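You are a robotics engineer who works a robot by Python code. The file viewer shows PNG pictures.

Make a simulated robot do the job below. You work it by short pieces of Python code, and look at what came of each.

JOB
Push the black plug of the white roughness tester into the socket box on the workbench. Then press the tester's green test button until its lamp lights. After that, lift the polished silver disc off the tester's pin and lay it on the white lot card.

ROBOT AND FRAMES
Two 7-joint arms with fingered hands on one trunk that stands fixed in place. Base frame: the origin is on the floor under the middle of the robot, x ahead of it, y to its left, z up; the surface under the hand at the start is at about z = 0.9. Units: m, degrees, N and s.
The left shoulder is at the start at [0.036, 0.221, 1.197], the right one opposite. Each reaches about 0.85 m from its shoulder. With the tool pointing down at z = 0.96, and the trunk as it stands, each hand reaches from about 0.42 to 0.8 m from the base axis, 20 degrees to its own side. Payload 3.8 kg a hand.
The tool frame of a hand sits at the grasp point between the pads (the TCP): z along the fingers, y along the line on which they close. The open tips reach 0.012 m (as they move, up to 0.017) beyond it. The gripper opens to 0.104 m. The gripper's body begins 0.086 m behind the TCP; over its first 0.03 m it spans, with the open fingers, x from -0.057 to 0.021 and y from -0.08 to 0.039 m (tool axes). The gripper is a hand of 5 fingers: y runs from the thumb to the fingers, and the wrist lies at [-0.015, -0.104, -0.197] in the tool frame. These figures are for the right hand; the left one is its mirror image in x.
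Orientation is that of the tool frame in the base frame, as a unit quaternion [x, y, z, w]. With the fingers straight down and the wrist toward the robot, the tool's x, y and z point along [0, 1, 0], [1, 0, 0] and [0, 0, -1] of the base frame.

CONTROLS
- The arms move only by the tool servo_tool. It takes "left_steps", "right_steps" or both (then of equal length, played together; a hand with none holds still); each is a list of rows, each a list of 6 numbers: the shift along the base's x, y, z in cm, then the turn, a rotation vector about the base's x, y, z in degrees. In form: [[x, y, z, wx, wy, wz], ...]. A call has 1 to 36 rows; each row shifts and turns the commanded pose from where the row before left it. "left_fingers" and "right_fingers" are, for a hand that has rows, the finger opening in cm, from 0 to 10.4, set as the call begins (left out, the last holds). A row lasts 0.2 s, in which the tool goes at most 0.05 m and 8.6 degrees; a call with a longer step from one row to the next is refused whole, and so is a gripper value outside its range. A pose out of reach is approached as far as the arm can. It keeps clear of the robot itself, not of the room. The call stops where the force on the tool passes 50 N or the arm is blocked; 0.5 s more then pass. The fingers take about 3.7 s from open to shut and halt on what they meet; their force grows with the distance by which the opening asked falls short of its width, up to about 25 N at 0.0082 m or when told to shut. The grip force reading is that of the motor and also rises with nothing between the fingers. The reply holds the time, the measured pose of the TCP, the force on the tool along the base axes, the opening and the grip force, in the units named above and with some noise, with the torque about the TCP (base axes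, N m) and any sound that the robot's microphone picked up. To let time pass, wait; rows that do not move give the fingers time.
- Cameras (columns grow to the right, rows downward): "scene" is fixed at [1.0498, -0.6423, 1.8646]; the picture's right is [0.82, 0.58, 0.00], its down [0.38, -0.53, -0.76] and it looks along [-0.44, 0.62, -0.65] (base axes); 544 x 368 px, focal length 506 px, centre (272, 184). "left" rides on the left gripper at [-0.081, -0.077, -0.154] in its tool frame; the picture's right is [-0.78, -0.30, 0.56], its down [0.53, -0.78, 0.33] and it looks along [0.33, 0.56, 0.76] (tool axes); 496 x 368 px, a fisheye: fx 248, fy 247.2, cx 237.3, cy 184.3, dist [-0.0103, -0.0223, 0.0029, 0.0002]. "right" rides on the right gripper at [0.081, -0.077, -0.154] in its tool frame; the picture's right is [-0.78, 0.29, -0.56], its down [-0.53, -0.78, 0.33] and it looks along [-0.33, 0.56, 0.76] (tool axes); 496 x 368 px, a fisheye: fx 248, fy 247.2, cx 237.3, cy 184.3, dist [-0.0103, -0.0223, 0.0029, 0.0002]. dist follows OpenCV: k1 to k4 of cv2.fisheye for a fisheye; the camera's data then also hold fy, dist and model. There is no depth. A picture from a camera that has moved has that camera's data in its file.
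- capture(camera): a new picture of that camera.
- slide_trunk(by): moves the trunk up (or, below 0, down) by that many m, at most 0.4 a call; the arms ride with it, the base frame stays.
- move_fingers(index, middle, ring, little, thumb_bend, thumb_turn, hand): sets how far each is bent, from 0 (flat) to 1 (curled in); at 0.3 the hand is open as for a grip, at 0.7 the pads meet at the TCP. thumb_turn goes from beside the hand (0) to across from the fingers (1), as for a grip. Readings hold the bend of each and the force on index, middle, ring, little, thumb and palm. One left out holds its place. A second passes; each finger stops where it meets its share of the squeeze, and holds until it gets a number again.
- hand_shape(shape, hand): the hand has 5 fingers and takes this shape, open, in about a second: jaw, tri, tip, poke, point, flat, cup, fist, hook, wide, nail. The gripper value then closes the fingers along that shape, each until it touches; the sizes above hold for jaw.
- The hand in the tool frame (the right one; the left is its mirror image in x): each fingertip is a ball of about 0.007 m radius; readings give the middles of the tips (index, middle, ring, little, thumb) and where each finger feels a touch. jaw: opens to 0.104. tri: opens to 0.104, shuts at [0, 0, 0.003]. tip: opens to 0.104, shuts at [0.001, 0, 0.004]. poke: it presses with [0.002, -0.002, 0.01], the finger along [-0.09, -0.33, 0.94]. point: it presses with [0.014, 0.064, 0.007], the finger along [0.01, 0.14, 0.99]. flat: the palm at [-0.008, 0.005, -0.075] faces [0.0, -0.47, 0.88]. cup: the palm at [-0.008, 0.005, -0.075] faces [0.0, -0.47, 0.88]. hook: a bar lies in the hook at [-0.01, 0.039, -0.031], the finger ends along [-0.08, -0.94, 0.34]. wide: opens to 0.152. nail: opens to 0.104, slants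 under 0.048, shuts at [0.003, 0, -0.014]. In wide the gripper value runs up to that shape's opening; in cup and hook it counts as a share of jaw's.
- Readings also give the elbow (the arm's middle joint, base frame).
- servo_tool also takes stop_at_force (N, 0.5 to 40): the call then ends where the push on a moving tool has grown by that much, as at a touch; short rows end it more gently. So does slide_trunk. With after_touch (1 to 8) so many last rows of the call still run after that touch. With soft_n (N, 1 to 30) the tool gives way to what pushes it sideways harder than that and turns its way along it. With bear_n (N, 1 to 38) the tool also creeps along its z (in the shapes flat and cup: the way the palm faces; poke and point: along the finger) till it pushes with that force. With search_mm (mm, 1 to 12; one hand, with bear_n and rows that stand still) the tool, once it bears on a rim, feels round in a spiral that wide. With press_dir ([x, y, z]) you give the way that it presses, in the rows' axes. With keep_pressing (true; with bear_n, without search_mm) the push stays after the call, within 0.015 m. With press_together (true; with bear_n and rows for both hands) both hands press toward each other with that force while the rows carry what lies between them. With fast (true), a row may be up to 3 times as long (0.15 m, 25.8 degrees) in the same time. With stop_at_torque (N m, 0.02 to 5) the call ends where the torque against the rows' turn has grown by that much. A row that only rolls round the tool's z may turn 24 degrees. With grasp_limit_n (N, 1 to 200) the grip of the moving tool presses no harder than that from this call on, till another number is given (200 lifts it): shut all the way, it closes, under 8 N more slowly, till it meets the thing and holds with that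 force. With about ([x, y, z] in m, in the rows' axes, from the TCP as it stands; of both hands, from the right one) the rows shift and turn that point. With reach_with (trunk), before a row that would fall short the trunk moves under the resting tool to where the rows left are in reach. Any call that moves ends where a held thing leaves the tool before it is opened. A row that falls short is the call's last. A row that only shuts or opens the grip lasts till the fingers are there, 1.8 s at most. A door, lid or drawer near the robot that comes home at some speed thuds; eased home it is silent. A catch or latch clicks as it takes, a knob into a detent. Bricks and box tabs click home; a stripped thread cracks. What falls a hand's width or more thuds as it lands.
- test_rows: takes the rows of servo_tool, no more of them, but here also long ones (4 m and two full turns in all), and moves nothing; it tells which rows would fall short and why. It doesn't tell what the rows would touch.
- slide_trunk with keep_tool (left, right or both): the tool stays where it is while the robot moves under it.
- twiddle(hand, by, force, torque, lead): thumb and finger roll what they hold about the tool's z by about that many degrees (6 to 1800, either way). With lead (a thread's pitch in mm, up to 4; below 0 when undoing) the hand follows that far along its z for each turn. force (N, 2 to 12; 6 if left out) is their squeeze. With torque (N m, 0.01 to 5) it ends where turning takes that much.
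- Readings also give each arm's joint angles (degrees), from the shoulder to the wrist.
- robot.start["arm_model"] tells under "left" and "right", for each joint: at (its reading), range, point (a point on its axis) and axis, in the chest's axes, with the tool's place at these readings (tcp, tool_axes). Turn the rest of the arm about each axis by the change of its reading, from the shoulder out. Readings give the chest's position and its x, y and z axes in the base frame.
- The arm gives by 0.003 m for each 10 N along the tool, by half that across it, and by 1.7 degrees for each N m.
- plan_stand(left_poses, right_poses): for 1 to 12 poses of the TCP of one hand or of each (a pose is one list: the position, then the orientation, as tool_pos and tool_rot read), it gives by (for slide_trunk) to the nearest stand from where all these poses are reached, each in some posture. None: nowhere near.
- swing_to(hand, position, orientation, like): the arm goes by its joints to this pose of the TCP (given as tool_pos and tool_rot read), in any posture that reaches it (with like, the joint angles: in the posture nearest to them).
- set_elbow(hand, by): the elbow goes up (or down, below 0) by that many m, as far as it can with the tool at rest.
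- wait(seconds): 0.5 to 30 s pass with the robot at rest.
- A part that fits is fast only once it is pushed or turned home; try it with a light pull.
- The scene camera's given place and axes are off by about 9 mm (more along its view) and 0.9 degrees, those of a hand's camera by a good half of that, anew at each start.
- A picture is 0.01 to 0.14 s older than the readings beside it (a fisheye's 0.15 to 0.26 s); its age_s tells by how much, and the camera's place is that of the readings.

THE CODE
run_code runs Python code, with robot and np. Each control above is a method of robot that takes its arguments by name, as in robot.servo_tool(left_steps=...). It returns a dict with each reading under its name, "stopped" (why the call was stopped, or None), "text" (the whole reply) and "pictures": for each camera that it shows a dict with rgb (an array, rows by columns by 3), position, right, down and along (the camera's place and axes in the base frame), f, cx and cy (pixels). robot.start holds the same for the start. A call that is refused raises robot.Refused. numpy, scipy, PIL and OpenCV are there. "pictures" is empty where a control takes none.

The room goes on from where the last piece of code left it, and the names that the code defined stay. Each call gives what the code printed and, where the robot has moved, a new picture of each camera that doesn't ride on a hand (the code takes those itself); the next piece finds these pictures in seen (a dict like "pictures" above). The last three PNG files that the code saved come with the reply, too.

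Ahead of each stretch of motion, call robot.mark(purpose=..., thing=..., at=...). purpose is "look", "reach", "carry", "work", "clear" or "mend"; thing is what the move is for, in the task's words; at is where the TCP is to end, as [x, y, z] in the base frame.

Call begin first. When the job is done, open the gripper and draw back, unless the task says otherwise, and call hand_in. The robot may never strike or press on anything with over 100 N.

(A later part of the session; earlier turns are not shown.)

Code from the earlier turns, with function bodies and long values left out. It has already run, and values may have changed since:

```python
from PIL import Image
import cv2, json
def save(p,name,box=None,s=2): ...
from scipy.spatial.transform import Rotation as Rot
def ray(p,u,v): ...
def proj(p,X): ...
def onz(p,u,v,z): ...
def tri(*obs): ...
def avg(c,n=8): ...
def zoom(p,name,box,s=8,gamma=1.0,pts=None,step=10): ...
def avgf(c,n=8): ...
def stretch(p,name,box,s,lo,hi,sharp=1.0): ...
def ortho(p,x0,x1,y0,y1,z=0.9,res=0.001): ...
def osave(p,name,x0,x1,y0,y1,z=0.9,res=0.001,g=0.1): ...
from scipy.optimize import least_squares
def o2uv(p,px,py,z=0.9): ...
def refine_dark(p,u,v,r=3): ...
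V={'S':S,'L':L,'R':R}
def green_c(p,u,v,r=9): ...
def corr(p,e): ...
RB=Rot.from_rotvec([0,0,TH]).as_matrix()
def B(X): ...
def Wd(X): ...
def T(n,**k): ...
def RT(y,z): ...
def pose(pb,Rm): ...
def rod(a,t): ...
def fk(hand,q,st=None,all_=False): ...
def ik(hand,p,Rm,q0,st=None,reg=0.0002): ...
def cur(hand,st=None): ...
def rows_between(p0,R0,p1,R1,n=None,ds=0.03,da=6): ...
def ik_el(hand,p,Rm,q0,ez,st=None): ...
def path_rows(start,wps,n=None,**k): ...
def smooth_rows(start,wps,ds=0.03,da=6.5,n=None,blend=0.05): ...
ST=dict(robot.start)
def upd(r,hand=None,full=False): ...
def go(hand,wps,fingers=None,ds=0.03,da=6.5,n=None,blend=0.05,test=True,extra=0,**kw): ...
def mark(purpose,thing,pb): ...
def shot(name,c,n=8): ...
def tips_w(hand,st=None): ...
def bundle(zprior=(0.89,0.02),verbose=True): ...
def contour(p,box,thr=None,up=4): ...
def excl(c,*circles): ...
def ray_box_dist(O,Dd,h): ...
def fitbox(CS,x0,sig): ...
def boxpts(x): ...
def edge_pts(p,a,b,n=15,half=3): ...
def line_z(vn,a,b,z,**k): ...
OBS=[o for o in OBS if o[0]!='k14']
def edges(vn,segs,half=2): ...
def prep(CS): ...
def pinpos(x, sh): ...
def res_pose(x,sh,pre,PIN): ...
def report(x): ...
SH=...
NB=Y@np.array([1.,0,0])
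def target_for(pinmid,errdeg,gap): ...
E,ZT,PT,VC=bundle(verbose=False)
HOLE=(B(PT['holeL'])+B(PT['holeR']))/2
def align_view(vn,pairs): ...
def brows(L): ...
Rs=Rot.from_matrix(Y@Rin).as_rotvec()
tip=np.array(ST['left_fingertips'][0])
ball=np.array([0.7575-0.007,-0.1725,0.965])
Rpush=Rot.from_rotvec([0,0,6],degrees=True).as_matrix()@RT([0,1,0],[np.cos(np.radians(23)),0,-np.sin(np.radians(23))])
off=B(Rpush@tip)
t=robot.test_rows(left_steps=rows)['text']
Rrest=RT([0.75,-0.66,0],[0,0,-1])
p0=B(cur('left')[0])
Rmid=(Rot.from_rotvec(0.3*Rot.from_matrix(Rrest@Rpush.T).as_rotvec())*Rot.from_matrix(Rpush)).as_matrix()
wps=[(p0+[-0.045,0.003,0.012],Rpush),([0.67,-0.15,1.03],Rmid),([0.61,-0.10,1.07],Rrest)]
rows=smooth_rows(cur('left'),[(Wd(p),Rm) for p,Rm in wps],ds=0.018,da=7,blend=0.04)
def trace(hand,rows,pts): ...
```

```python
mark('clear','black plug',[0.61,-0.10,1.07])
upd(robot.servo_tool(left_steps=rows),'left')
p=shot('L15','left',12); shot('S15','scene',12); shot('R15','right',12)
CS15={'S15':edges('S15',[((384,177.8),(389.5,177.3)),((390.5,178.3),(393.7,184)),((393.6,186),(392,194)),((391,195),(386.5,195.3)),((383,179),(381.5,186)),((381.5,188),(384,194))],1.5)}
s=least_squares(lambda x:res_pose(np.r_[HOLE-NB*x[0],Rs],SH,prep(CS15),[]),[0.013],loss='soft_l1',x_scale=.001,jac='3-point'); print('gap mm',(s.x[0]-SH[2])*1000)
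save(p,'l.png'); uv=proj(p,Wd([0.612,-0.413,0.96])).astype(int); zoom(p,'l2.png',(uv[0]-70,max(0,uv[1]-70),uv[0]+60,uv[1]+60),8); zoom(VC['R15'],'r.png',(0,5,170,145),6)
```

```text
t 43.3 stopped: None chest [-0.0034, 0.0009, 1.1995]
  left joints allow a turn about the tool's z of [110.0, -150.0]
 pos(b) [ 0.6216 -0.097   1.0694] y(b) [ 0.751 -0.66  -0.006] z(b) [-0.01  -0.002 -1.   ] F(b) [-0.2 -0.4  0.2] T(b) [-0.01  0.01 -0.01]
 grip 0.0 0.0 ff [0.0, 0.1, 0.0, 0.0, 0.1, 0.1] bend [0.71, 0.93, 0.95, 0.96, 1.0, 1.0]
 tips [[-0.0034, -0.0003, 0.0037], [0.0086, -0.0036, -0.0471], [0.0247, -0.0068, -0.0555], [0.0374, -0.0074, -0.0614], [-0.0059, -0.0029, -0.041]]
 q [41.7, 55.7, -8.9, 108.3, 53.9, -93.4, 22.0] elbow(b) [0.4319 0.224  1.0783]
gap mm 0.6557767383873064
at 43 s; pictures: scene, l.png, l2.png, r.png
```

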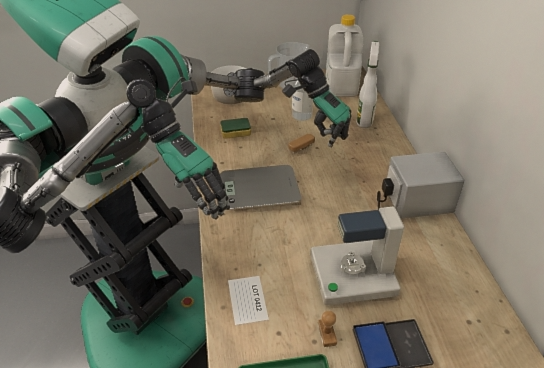

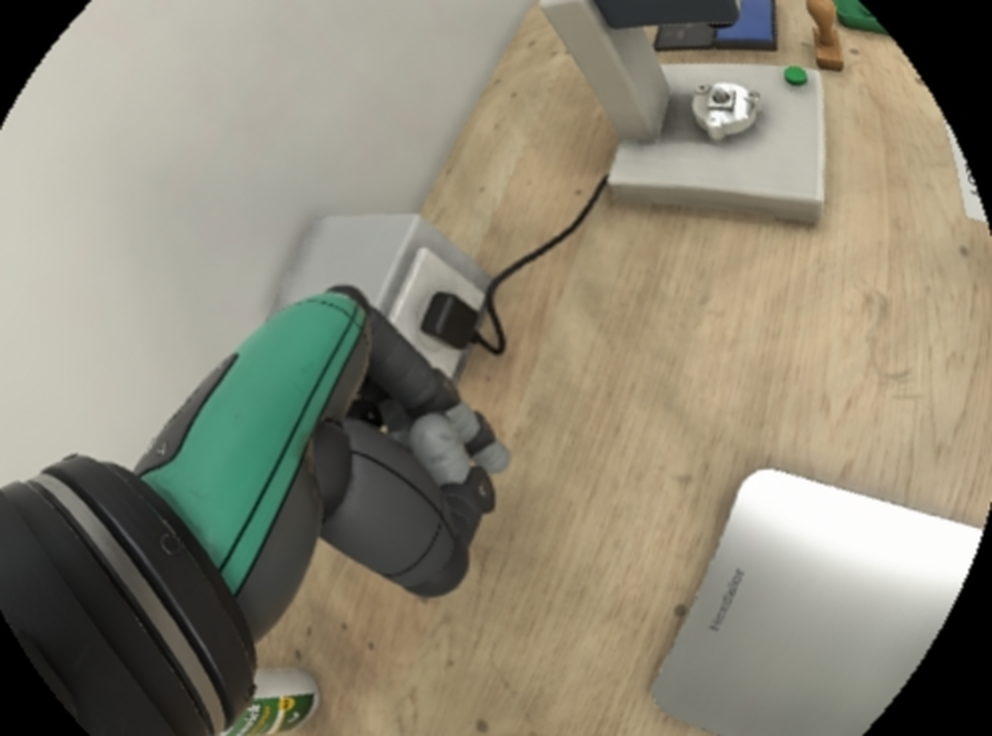

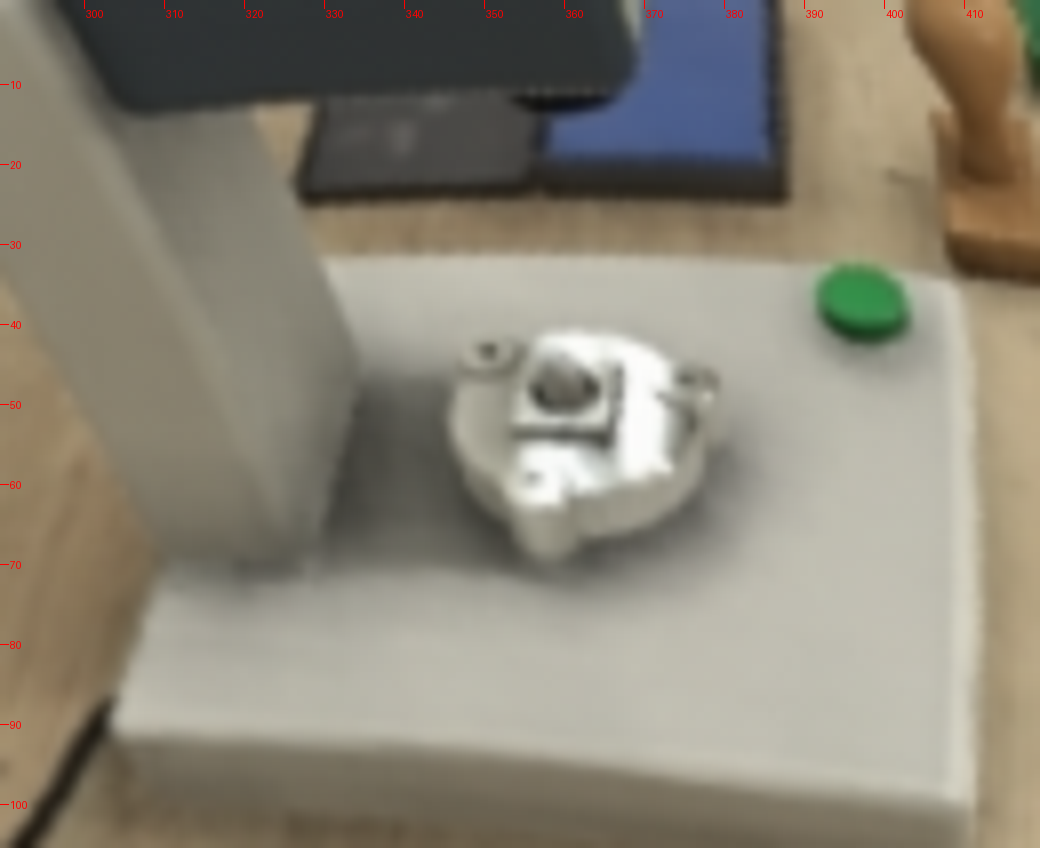

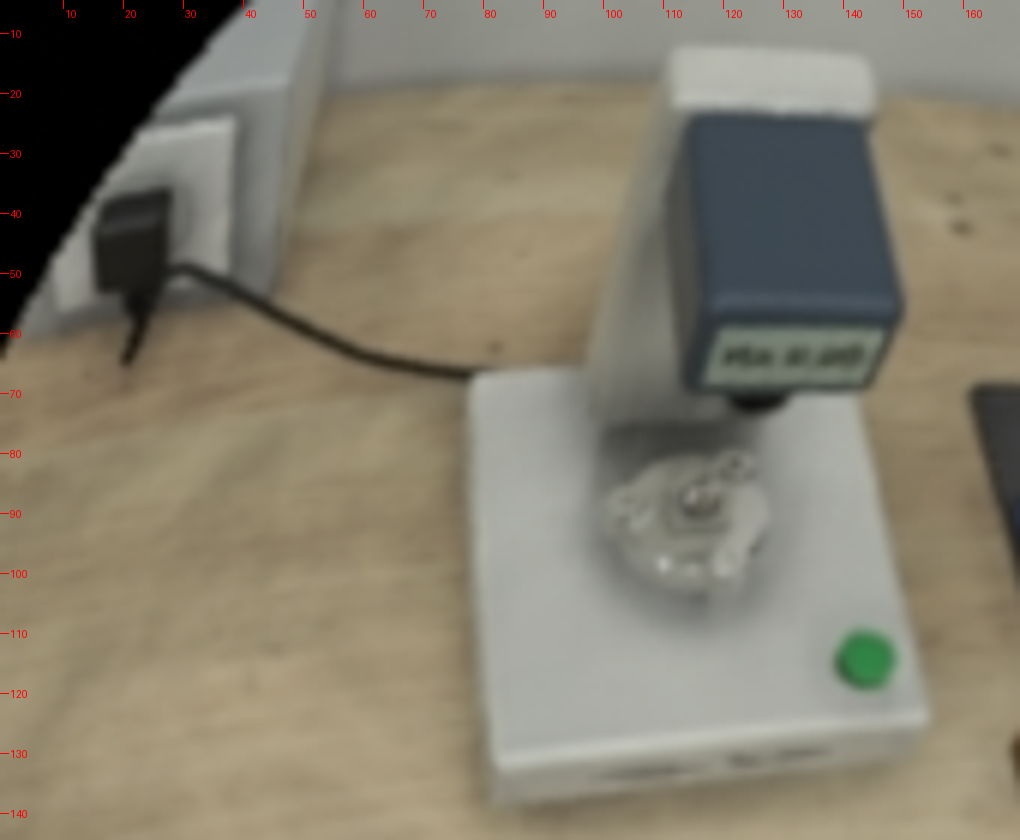

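```python
for k in PT:
    uv=proj(VC['L15'],PT[k])
    if 0<uv[0]<496 and 0<uv[1]<368: print(k,uv)
OBS.append(('button','L15',*green_c(V['L15'],397.5,37.3,10),0.5))
for k in ('k3','k12','k7'): OBS.append((k,'L15',*refine_dark(V['L15'],*proj(VC['L15'],PT[k])),0.5))
E,ZT,PT,VC=bundle()
print('button',B(PT['button']))
T('stamp knob',S=(328.5,317.5),L=(391,47.5),R=(191,121))
T('head FL bot',L=(357,71),R=(114,69.5),L15=(368,10.5))
T('head FR bot',S=(343.5,242),R=(144.5,69))
T('lens',R=(126,69),L15=(360.5,8.5))
T('col FL bot',L15=(329,69),R=(99.5,75.5),L=(329,105))
T('col FR bot',S=(379.5,273),L15=(334.5,46),L=(334,86))
T('base FL',S=(311,247.5),L=(384,127),R=(82.5,131.5),L15=(410,99.5))
T('pin',S=(352.3,259.5),L=(351.2,90),R=(115.8,87.5),L15=(360,47.5))
T('lug1',S=(351,253),L=(349.5,100),R=(104,88),L15=(356,59.3))
T('lug2',S=(362.8,266),L=(345.3,86),R=(122.5,82),L15=(350.5,43.4))
T('lug3',S=(343,266.5),L=(362,88.5),R=(121.5,97.5),L15=(376.3,47.5))
def Rhand(head,tilt,lean):
    # heading of tool y in bench axes; tilt: tips forward; lean: hand body leans to the left of the heading
    return RB@Rot.from_euler('ZXY',[head,-lean,-tilt],degrees=True).as_matrix()@np.array([[0,1,0],[1,0,0],[0,0,-1.]])
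Rb=Rhand(-30,26,-7); print(B(Rb.T))
BT=B(PT['button'])
rows=smooth_rows(cur('right'),[(Wd([0.50,-0.465,1.01]),Rb),(Wd(BT+[0,0,0.025]),Rb),(Wd(BT+[0,0,0.0]),Rb)])
print(robot.test_rows(right_steps=rows)['text'][:300])
```

```text
button [397.5341  37.0097]
holeL [217.4977 164.0067]
holeR [222.068  153.2846]
k1 [459.2259  40.4855]
k10 [276.6729  26.3448]
k11 [284.5594  25.2191]
k12 [289.4978  95.7345]
k15 [212.3937 298.3964]
k16 [244.1392 188.974 ]
k2 [426.6255  25.5107]
k3 [481.2296 124.9636]
k6 [236.8598 237.3334]
k7 [241.1679 362.1751]
k8 [256.6315  46.8314]
k9 [248.1852  40.2496]
kc1 [470.2966  54.6376]
kc4 [482.6191 107.5839]
z 0.8976825158746321 rms 0.17731716596755825
[[-0.13 -8.12 11.98  0.46 -0.67 -0.67]
 [-4.6  -1.52 -5.87 -0.44  0.13  0.16]
 [-3.37  0.78 -2.83 -0.72 -0.55  0.24]]
k7 L4 [ 0.0363 -1.0288]
fix L1 [1.  0.7]; fix L1 [0.4 1.3]; fix L1 [ 0.2 -0.8]; fix S1 [-0.5  0.2]; fix S1 [-0.5  0.2]; fix S1 [ 0.3 -0.2]; fix S1 [0.5 0.3]; fix S1 [-0.1 -0.2]; fix R [-0.2 -0.1]; fix R [-0.1 -0.3]; 
button [ 0.5538 -0.4712  0.9389]
stamp knob [ 0.7681 -0.0516  0.9596] bench [ 0.5216 -0.5662  0.9596] [0.5 1.1 1.5]
head FL bot [0.6854 0.1156 1.0501] bench [ 0.5767 -0.3879  1.0501] [0.5 0.6 0.8]
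head FR bot [0.7223 0.0751 1.0534] bench [ 0.5756 -0.4427  1.0534] [0.5 0.5]
lens [0.7157 0.1074 1.0352] bench [ 0.5931 -0.4148  1.0352] [0.1 0.1]
col FL bot [0.7497 0.1846 0.9323] bench [ 0.6709 -0.3822  0.9323] [1.  0.9 0.9]
col FR bot [0.7922 0.1416 0.9326] bench [ 0.6721 -0.4426  0.9326] [1.5 0.2 1.5]
base FL [0.6171 0.1184 0.9303] bench [ 0.5291 -0.3389  0.9303] [0.8 0.6 1.3 0.9]
pin [0.7293 0.1229 0.9568] bench [ 0.6136 -0.4129  0.9568] [0.8 0.5 0.4 0.5]
lug1 [0.7145 0.1432 0.9517] bench [ 0.6169 -0.388   0.9517] [0.7 1.9 0.9 1.6]
lug2 [0.7564 0.1243 0.95  ] bench [ 0.6342 -0.4305  0.95  ] [0.1 1.  0.4 0.5]
lug3 [0.7198 0.0978 0.9499] bench [ 0.5894 -0.4245  0.9499] [1.5 0.9 2.  1.4]
[[ 0.4963  0.8596  0.1219]
 [ 0.7517 -0.4957  0.4351]
 [ 0.4344 -0.1243 -0.8921]]
every row is in reach
right fingertips at the last pose, as now bent (base frame): [[0.776, 0.055, 0.964], [0.781, 0.039, 0.961], [0.783, 0.022, 0.963], [0.777, 0.003, 0.977], [0.673, 0.031, 0.913]]
at 43 s; pictures: scene
```

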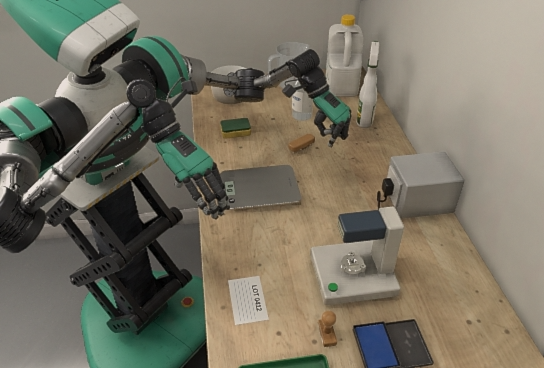

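```python
mark('reach','green test button',BT+[0,0,0.028])
upd(robot.hand_shape(shape='poke',hand='right'),'right')
tipR=(np.array(ST['right_fingertips'][0])+np.array([0.002,0.001,0.004]))/2; offR=B(Rb@tipR); print(offR)
go('right',[([0.495,-0.468,1.015],Rb),(BT+[0,0,0.026]-offR,Rb)],ds=0.028,blend=0.06)
p=shot('R16','right',12); shot('S16','scene',8); shot('L16','left',8)
print(B(tips_w('right'))[0])
save(p,'r.png'); zoom(VC['S16'],'s.png',(270,200,410,340),7,0.8,pts=[proj(VC['S16'],tips_w('right')[0])])
uv=proj(p,Wd([0.59,-0.44,0.95])).astype(int); zoom(p,'r2.png',(uv[0]-80,uv[1]-75,uv[0]+70,uv[1]+75),7,pts=[proj(p,PT['button']),proj(p,tips_w('right')[0])])
```

```text
t 44.9 stopped: None chest [-0.0034, 0.0009, 1.1995]
 pos(b) [ 0.2809 -0.4232  1.2079] y(b) [ 0.725 -0.688 -0.001] z(b) [-0.002 -0.    -1.   ] F(b) [-0.1  0.6  0.5] T(b) [ 0.01 -0.02 -0.03]
 grip 0.0 0.0 ff [0.0, 0.1, 0.1, 0.0, 0.1, 0.1] bend [0.7, 0.92, 0.93, 0.93, 1.0, 0.91]
 tips [[0.0024, 0.0029, 0.0038], [-0.0087, -0.0036, -0.0447], [-0.0248, -0.0073, -0.052], [-0.038, -0.0089, -0.0566], [0.0132, 0.0006, -0.0355]]
 q [99.5, 38.6, -58.7, 105.9, -112.2, 105.1, -122.7] elbow(b) [-0.0621 -0.4707  1.232 ]
[ 0.0043  0.0004 -0.0024]
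t 48.8 stopped: None chest [-0.0033, 0.0009, 1.1995]
  right joints allow a turn about the tool's z of [70.0, -20.0]
 pos(b) [ 0.5493 -0.4698  0.9694] y(b) [ 0.752 -0.494  0.437] z(b) [ 0.438 -0.123 -0.891] F(b) [0.7 0.4 0.4] T(b) [ 0.   -0.01  0.  ]
 grip 0.0 0.1 ff [0.0, 0.0, 0.0, 0.0, 0.1, 0.0] bend [0.71, 0.93, 0.95, 0.96, 1.0, 1.0]
 tips [[0.0019, 0.0, 0.0029], [-0.0095, -0.0041, -0.0469], [-0.0247, -0.0068, -0.0547], [-0.0377, -0.0094, -0.0605], [0.006, -0.0024, -0.0409]]
 q [76.1, 13.6, -75.9, 63.8, -156.4, 39.6, -119.0] elbow(b) [ 0.0448 -0.4024  1.11  ]
[ 0.5515 -0.4685  0.9671]
at 49 s; pictures: scene, r.png, s.png, r2.png
```

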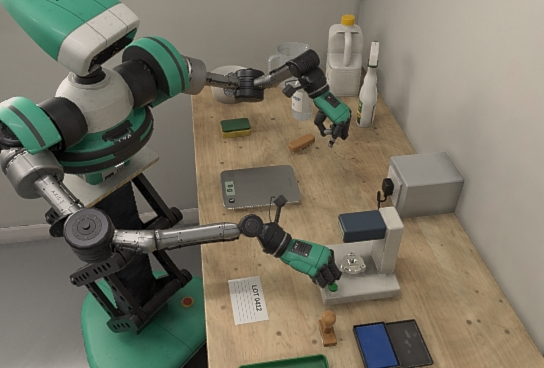

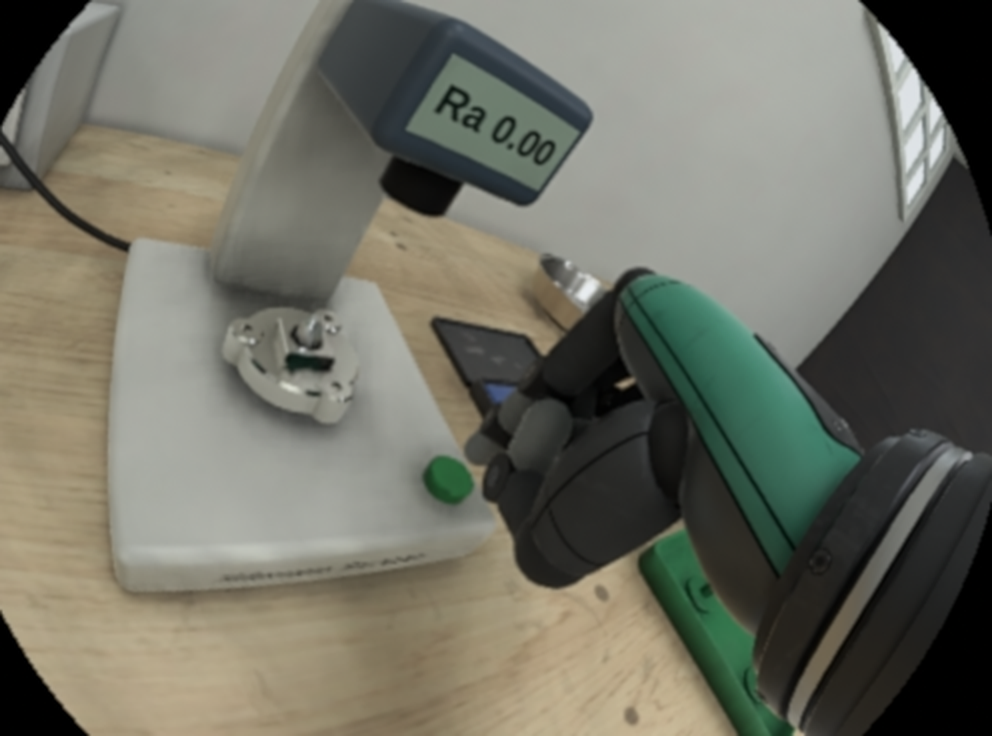

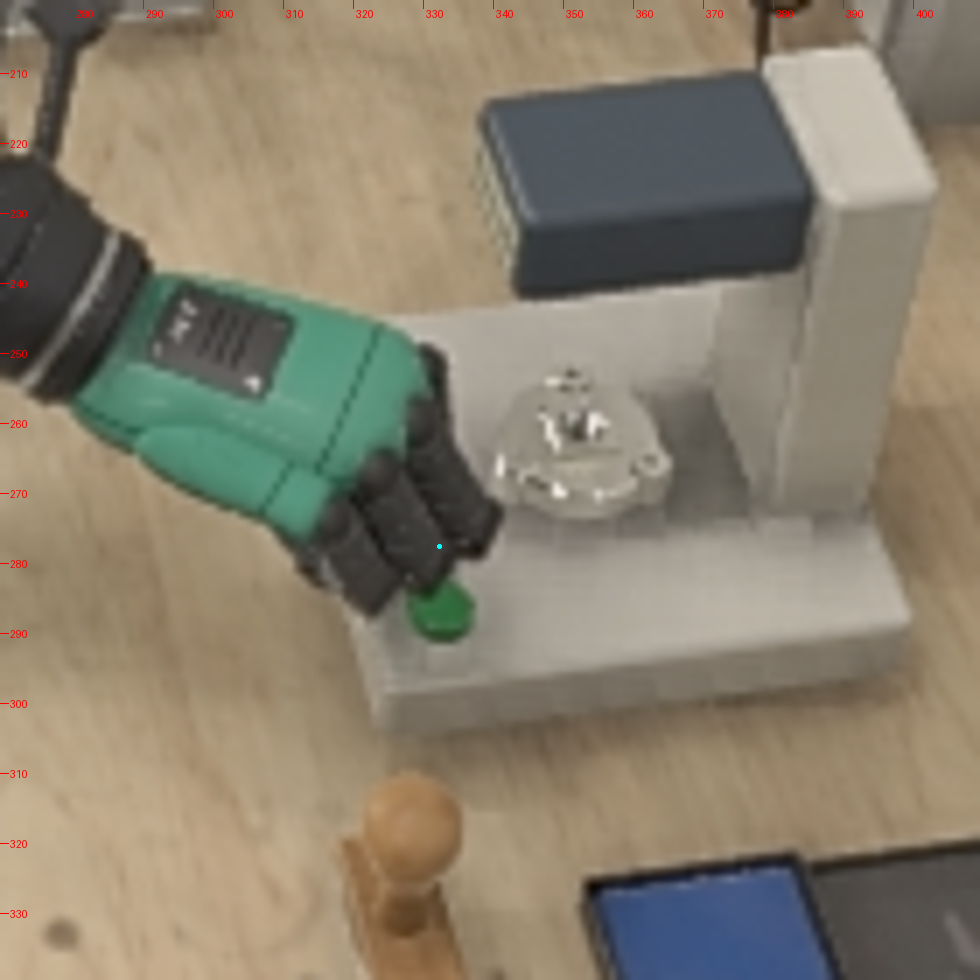

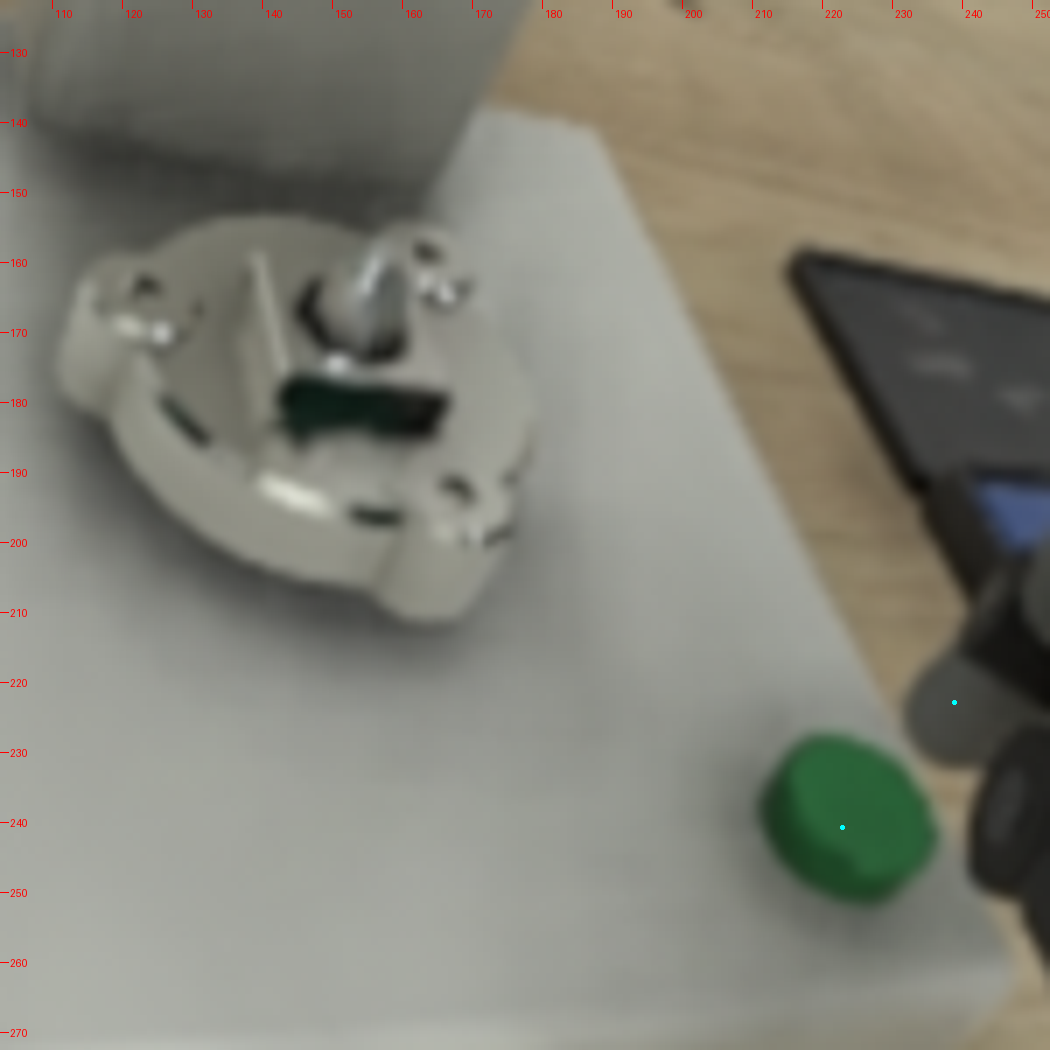

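```python
mark('work','green test button',BT+[-0.002,0,0.008])
upd(robot.servo_tool(right_steps=brows([[1,-1.2,-4],[1,-1.2,-5],[0.3,-0.3,-4],[0,0,-3]]+[[0,0,-2]]*5+[[0,0,0]]*2),stop_at_force=14),'right')
print(B(tips_w('right'))[0])
p=robot.capture(camera='right')['pictures']['right']; save(p,'r.png')
```

```text
t 51.1 stopped: None chest [-0.0049, 0.0001, 1.1997]
  left_mean force [0.19, 0.19, -0.34]
  right_mean force [-0.01, -1.09, 7.66]
  right_touch [[-0.001, 0.0019, 0.0094], None, None, None, None]
  right joints allow a turn about the tool's z of [60.0, -20.0]
  heard click
 pos(b) [ 0.5506 -0.4741  0.9488] y(b) [ 0.748 -0.492  0.445] z(b) [ 0.444 -0.128 -0.887] F(b) [-0.8 -0.8  8.2] T(b) [-0.01 -0.02  0.  ]
 grip 0.0 0.1 ff [8.2, 0.0, 0.0, 0.0, 0.0, 0.0] bend [0.7, 0.93, 0.95, 0.96, 1.0, 1.0]
 tips [[0.0025, 0.0008, 0.0025], [-0.0095, -0.0041, -0.0469], [-0.0247, -0.0068, -0.0547], [-0.0377, -0.0094, -0.0605], [0.006, -0.0024, -0.0409]]
 q [74.5, 12.4, -76.4, 60.7, -158.8, 36.7, -117.7] elbow(b) [ 0.0517 -0.4013  1.1005]
[ 0.5535 -0.4726  0.9472]
at 51 s; pictures: scene, r.png
```

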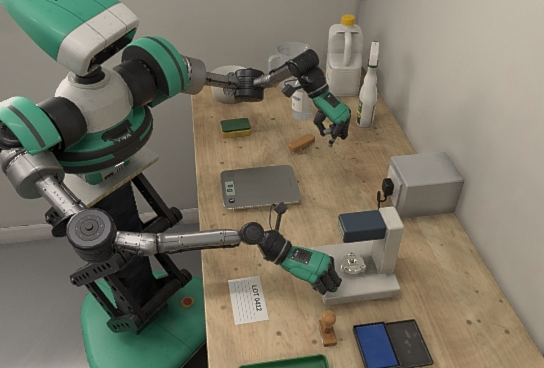

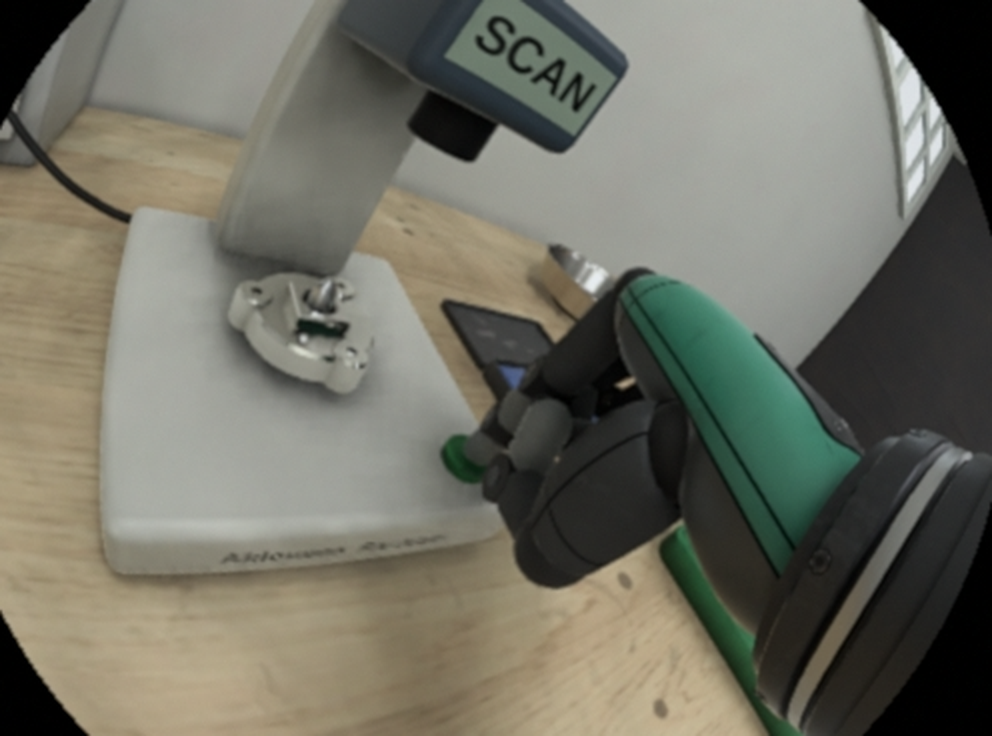

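```python
upd(robot.wait(seconds=1.5),'right')
p=robot.capture(camera='right')['pictures']['right']; save(p,'r.png')
p=robot.capture(camera='left')['pictures']['left']; save(p,'l.png',(260,0,440,130),5)
```

```text
t 52.6 stopped: None chest [-0.0049, -0.0, 1.1996]
  left_mean force [-0.01, 0.3, -0.08]
  right_mean force [-0.26, -1.27, 8.28]
  right_touch [[-0.0022, 0.0028, 0.0106], None, None, None, None]
 pos(b) [ 0.5504 -0.4746  0.9493] y(b) [ 0.748 -0.492  0.445] z(b) [ 0.444 -0.128 -0.887] F(b) [-1.2 -0.2  7.9] T(b) [-0.07 -0.04 -0.04]
 grip 0.0 0.0 ff [8.5, 0.0, 0.0, 0.0, 0.0, 0.1] bend [0.71, 0.93, 0.95, 0.96, 1.0, 1.0]
 tips [[0.0025, 0.0008, 0.0025], [-0.0095, -0.0041, -0.0469], [-0.0247, -0.0068, -0.0547], [-0.0377, -0.0094, -0.0605], [0.006, -0.0024, -0.0409]]
 q [74.5, 12.4, -76.4, 60.8, -158.9, 36.8, -117.6] elbow(b) [ 0.0517 -0.4013  1.1005]
at 53 s; pictures: scene, r.png, l.png
```

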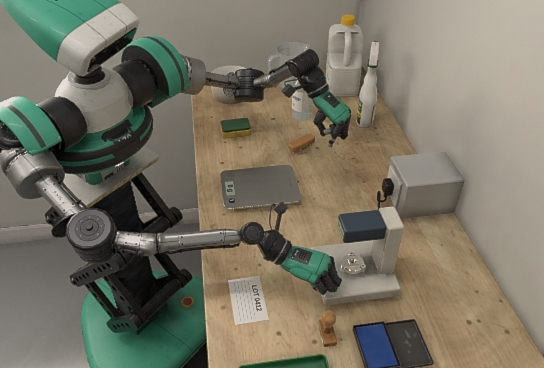

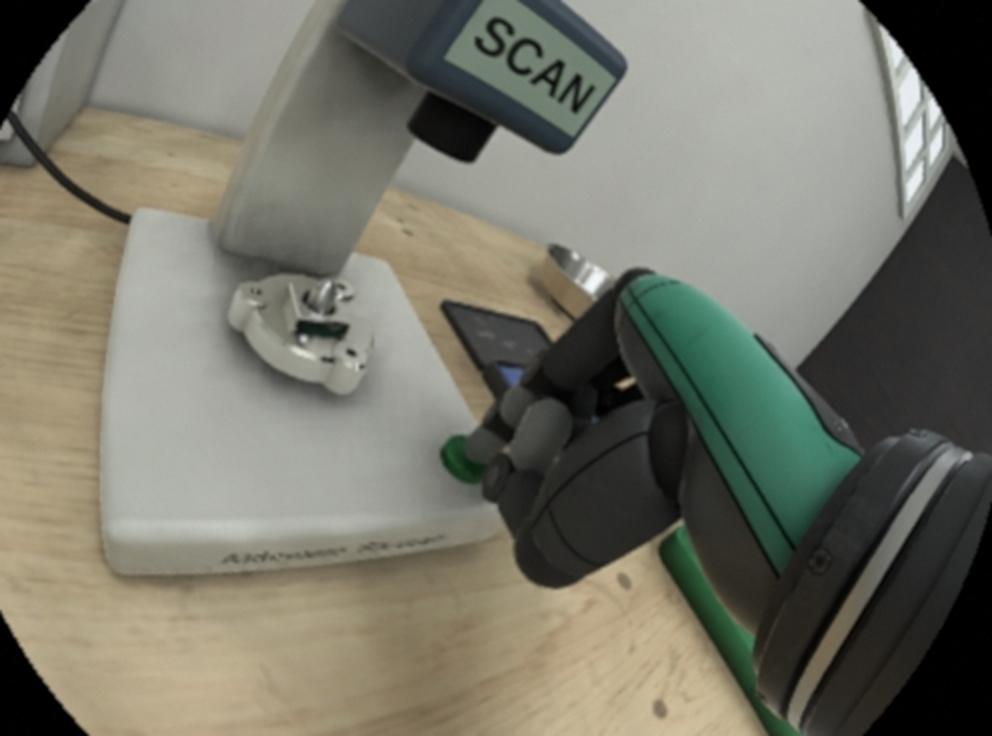

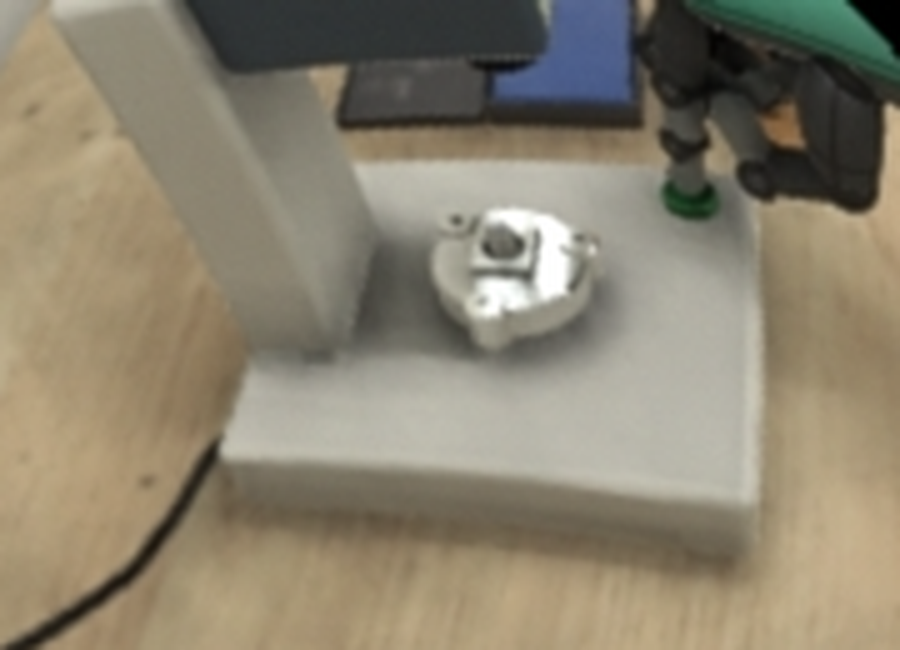

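```python
shot('R17','right',10)
upd(robot.wait(seconds=2),'right')
p=robot.capture(camera='right')['pictures']['right']; save(p,'r.png')
p=robot.capture(camera='left')['pictures']['left']; save(p,'l.png',(260,0,440,130),5)
```

```text
t 54.6 stopped: None chest [-0.0048, -0.0001, 1.1996]
  left_mean force [-0.05, 0.04, -0.09]
  right_mean force [0.43, -1.09, 8.07]
  right_touch [[-0.0008, 0.0023, 0.0091], None, None, None, None]
 pos(b) [ 0.5502 -0.4751  0.9488] y(b) [ 0.748 -0.492  0.445] z(b) [ 0.444 -0.128 -0.887] F(b) [-1.5 -1.   7.9] T(b) [-0.02 -0.04 -0.03]
 grip 0.0 0.1 ff [8.1, 0.1, 0.0, 0.1, 0.0, 0.1] bend [0.71, 0.93, 0.95, 0.96, 1.0, 1.0]
 tips [[0.0032, 0.0014, 0.003], [-0.0095, -0.0041, -0.0469], [-0.0247, -0.0068, -0.0547], [-0.0377, -0.0094, -0.0605], [0.006, -0.0024, -0.0409]]
 q [74.5, 12.4, -76.4, 60.7, -158.9, 36.7, -117.6] elbow(b) [ 0.0517 -0.4013  1.1005]
at 55 s; pictures: scene, r.png, l.png
```

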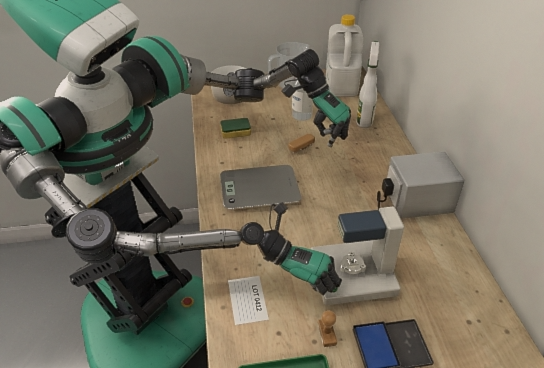

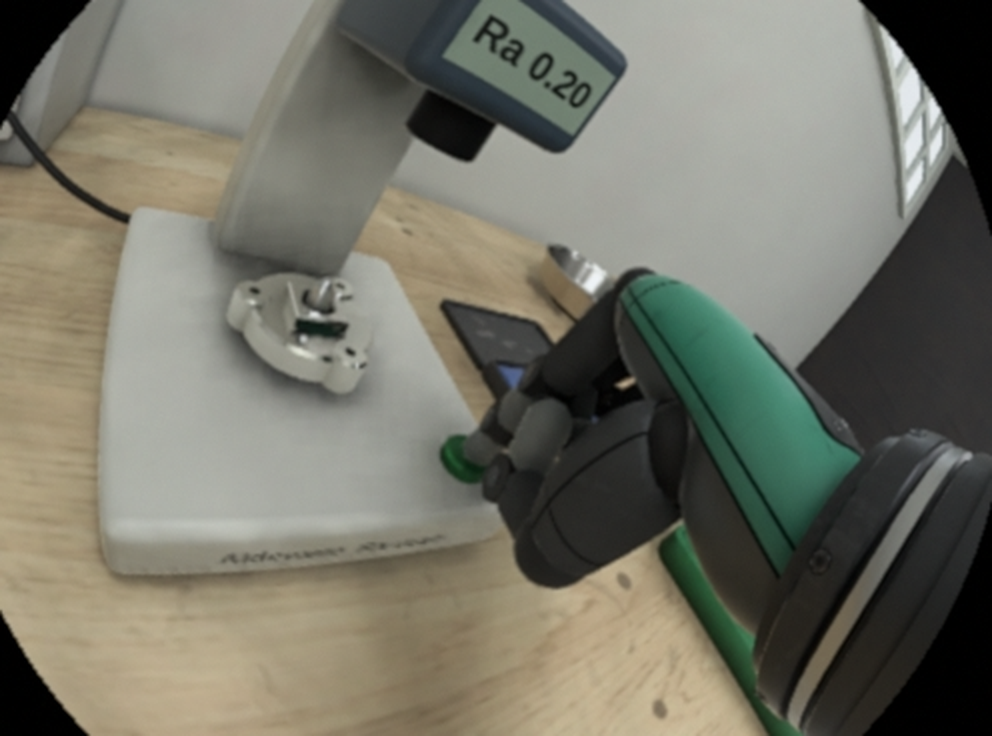

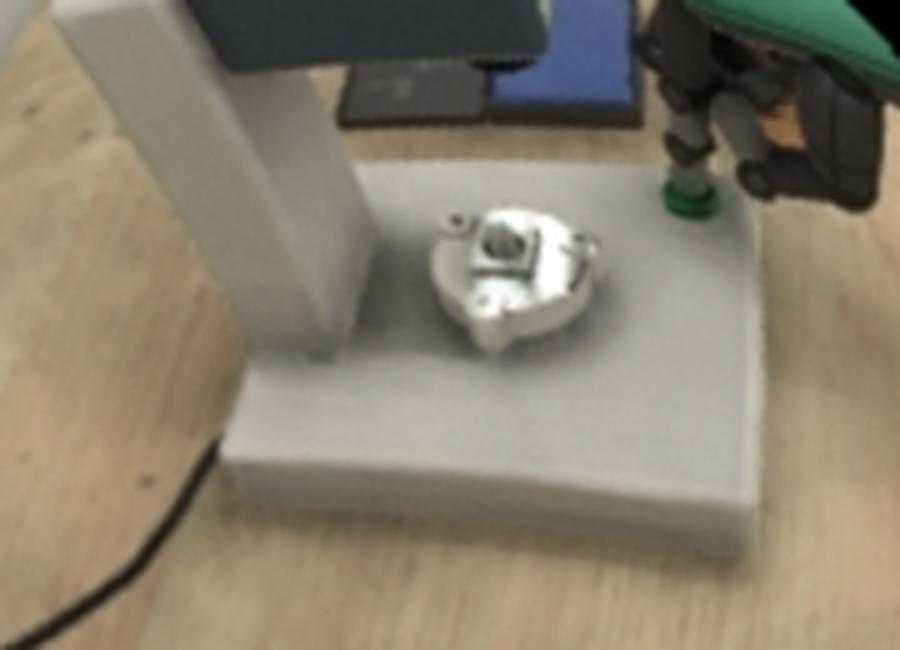

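```python
shot('R18','right',10);shot('L18','left',10);shot('S18','scene',10)
def pair(a,b,name,box,s):
    A=V[a]['fl'][box[1]:box[3],box[0]:box[2]];Bb=V[b]['fl'][box[1]:box[3],box[0]:box[2]]; Bb=Bb*np.median(A/(Bb+1e-3),axis=(0,1))
    im=np.clip(np.concatenate([A,Bb,128+(Bb-A)*3],1),0,255).astype(np.uint8); Image.fromarray(cv2.resize(im,None,fx=s,fy=s,interpolation=cv2.INTER_CUBIC)).save(name)
pair('R17','R18','r.png',(40,0,330,300),1.6);pair('L16','L18','l.png',(265,0,425,120),3);pair('S16','S18','s.png',(300,200,410,310),4)
def gcol(vn,u,v,r):
    a=V[vn]['fl'][v-r:v+r,u-r:u+r].reshape(-1,3); m=(a[:,1]-a[:,0])>25; g=a[m]; return np.percentile(g,85,axis=0), np.percentile(a[~m],85,axis=0)
for vn,u,v,r in [('R16',223,240,20),('R17',230,229,20),('R18',230,229,20),('L15',397,38,10),('L16',397,38,10),('L18',397,39,10)]: print(vn,gcol(vn,u,v,r))
```

```text
R16 (array([45.85  , 98.0833, 56.9833], dtype=float32), array([139.25  , 139.9167, 132.1667], dtype=float32))
R17 (array([32.4  , 65.525, 39.   ], dtype=float32), array([130.485, 132.5  , 124.485], dtype=float32))
R18 (array([32.69, 69.54, 40.3 ], dtype=float32), array([126.8 , 129.2 , 121.24], dtype=float32))
L15 (array([ 97.0334, 143.5792,  91.4667], dtype=float32), array([178.5292, 177.5   , 165.1958], dtype=float32))
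L16 (array([ 59.75  , 102.6125,  61.0625], dtype=float32), array([154.975, 150.1  , 136.425], dtype=float32))
L18 (array([36.825, 67.2  , 40.525], dtype=float32), array([146.81 , 142.555, 130.355], dtype=float32))
at 55 s; pictures: r.png, l.png, s.png
```

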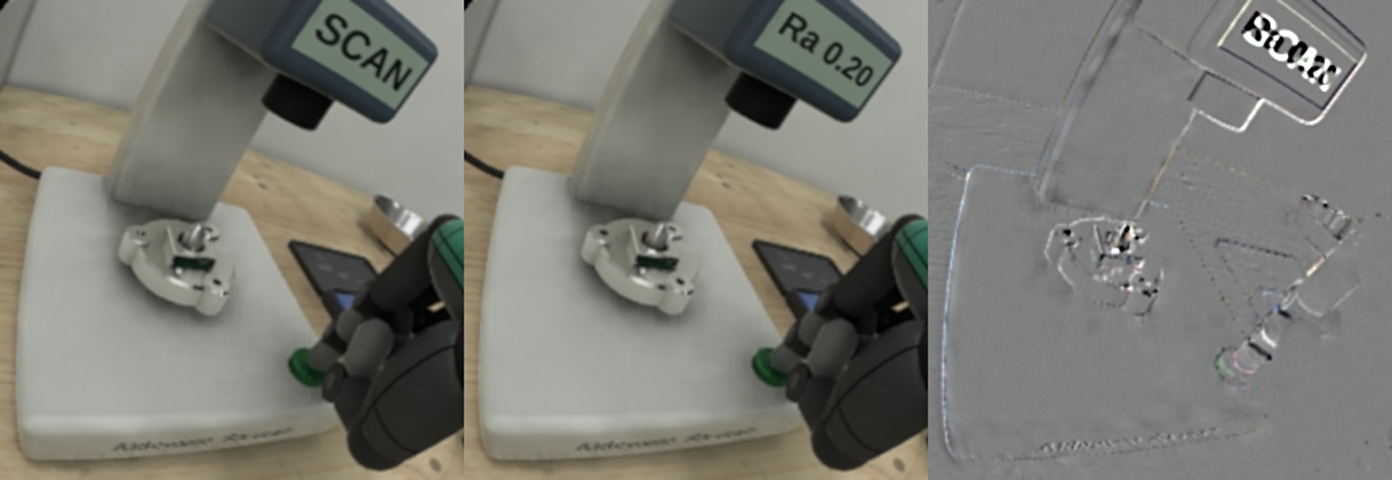

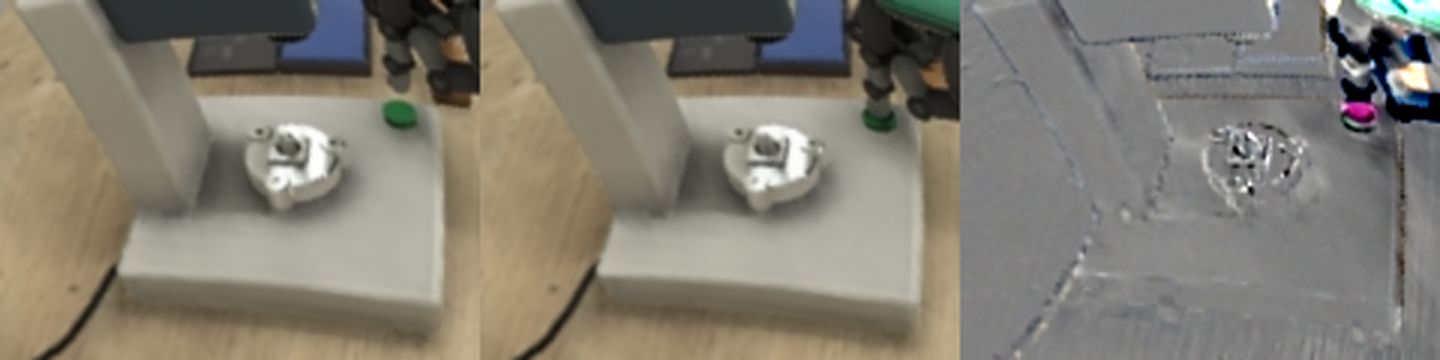

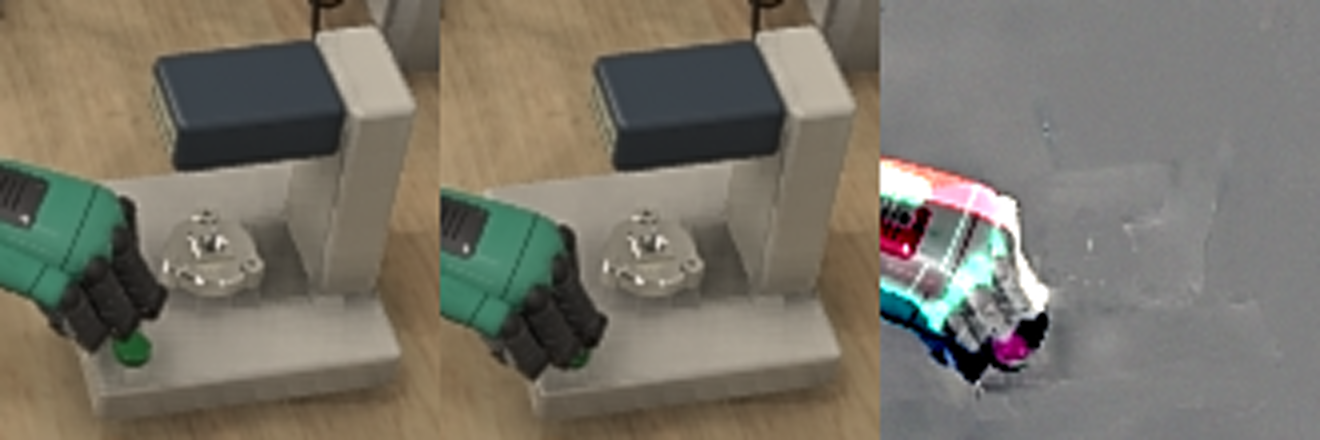

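```python
upd(robot.wait(seconds=1.5))
shot('R19','right',12)
ims=[V[v]['fl'][205:255,205:255] for v in ('R16','R17','R18','R19')]
Image.fromarray(cv2.resize(np.clip(np.concatenate(ims,1)*1.6,0,255).astype(np.uint8),None,fx=7,fy=7,interpolation=cv2.INTER_CUBIC)).save('b.png')
print(gcol('R19',230,229,20)); save(V['R19'],'r.png')
```

```text
t 56.1 stopped: None chest [-0.0049, 0.0001, 1.1996]
  left_mean force [0.14, 0.11, 0.01]
  right_mean force [1.25, -0.64, 7.96]
  right_touch [[-0.0014, 0.0009, 0.0094], None, None, None, None]
(array([34.9708, 69.1125, 41.9375], dtype=float32), array([131.3708, 133.4167, 125.4167], dtype=float32))
at 56 s; pictures: scene, b.png, r.png
```

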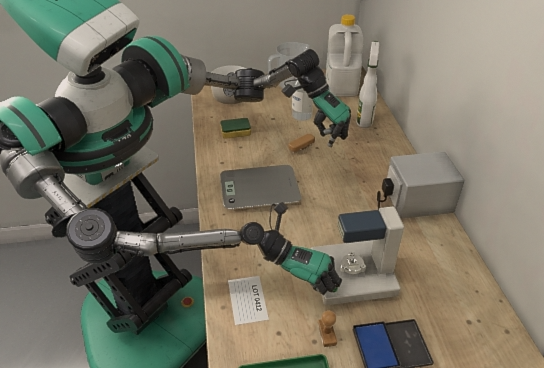

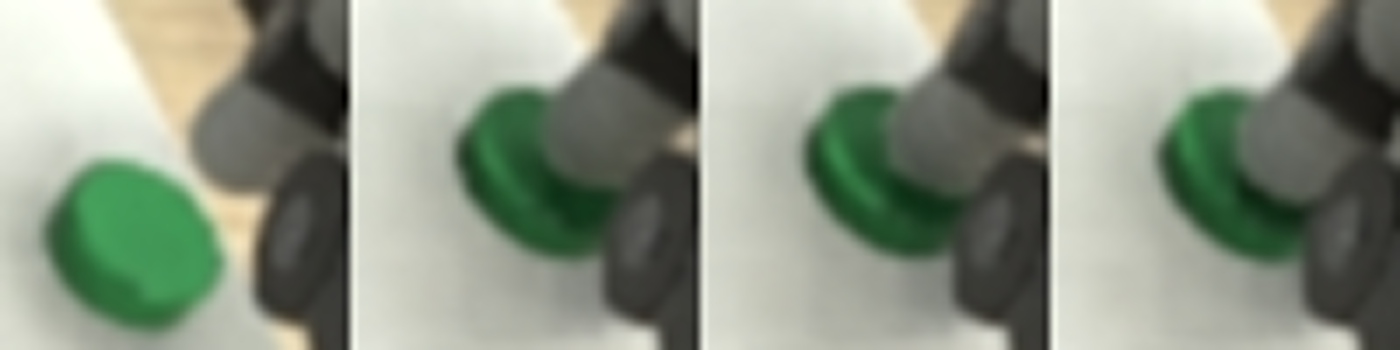

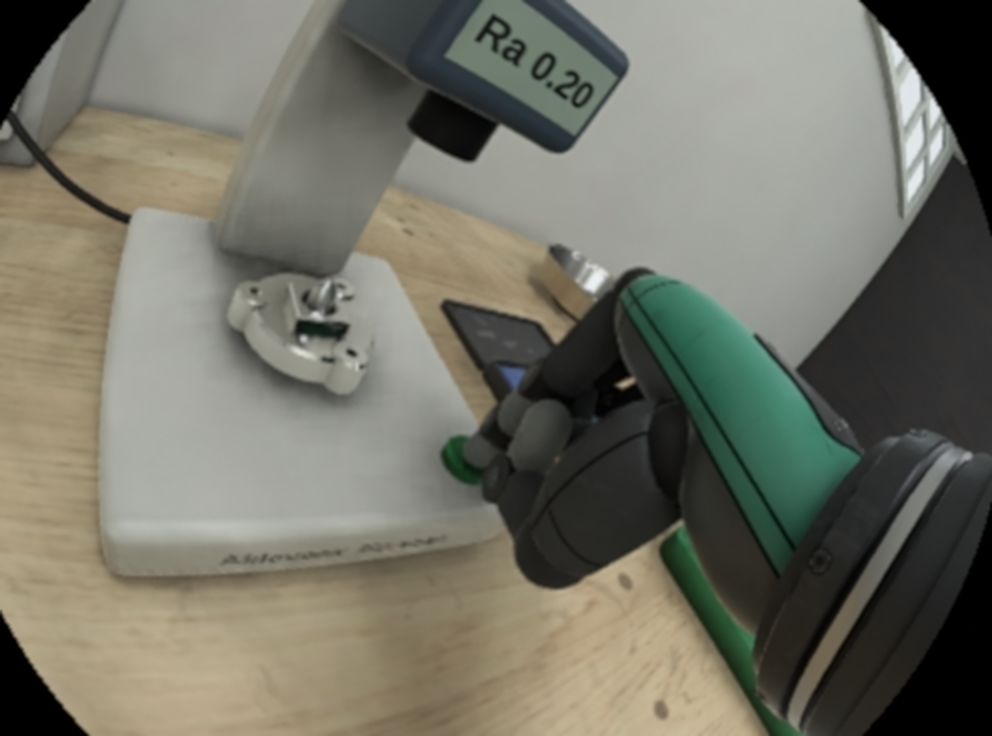

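```python
mark('clear','green test button',[0.549,-0.47,0.97])
upd(robot.servo_tool(right_steps=brows([[0,0,5],[-0.8,1,9],[-1,1,8],[-0.5,0.7,4]])),'right')
shot('R20','right',10);shot('L20','left',10);shot('S20','scene',10)
pair('R16','R20','r.png',(40,0,330,300),1.6);pair('L16','L20','l.png',(265,0,425,120),3);pair('S16','S20','s.png',(300,200,410,310),4)
```

```text
t 57.3 stopped: None chest [-0.0032, -0.0009, 1.2007]
  right joints allow a turn about the tool's z of [70.0, -20.0]
 pos(b) [ 0.5501 -0.4708  0.968 ] y(b) [ 0.75  -0.494  0.439] z(b) [ 0.438 -0.125 -0.89 ] F(b) [-0.2 -0.4 -0.5] T(b) [-0.    0.01  0.02]
 grip 0.0 0.1 ff [0.0, 0.0, 0.0, 0.0, 0.1, 0.0] bend [0.71, 0.93, 0.95, 0.96, 1.0, 1.0]
 tips [[0.0026, -0.0004, 0.0013], [-0.0095, -0.0041, -0.0469], [-0.0247, -0.0068, -0.0547], [-0.0377, -0.0094, -0.0605], [0.006, -0.0024, -0.0409]]
 q [76.4, 13.6, -76.2, 63.7, -156.3, 39.6, -118.7] elbow(b) [ 0.0476 -0.4079  1.1103]
at 57 s; pictures: scene, r.png, l.png, s.png
```

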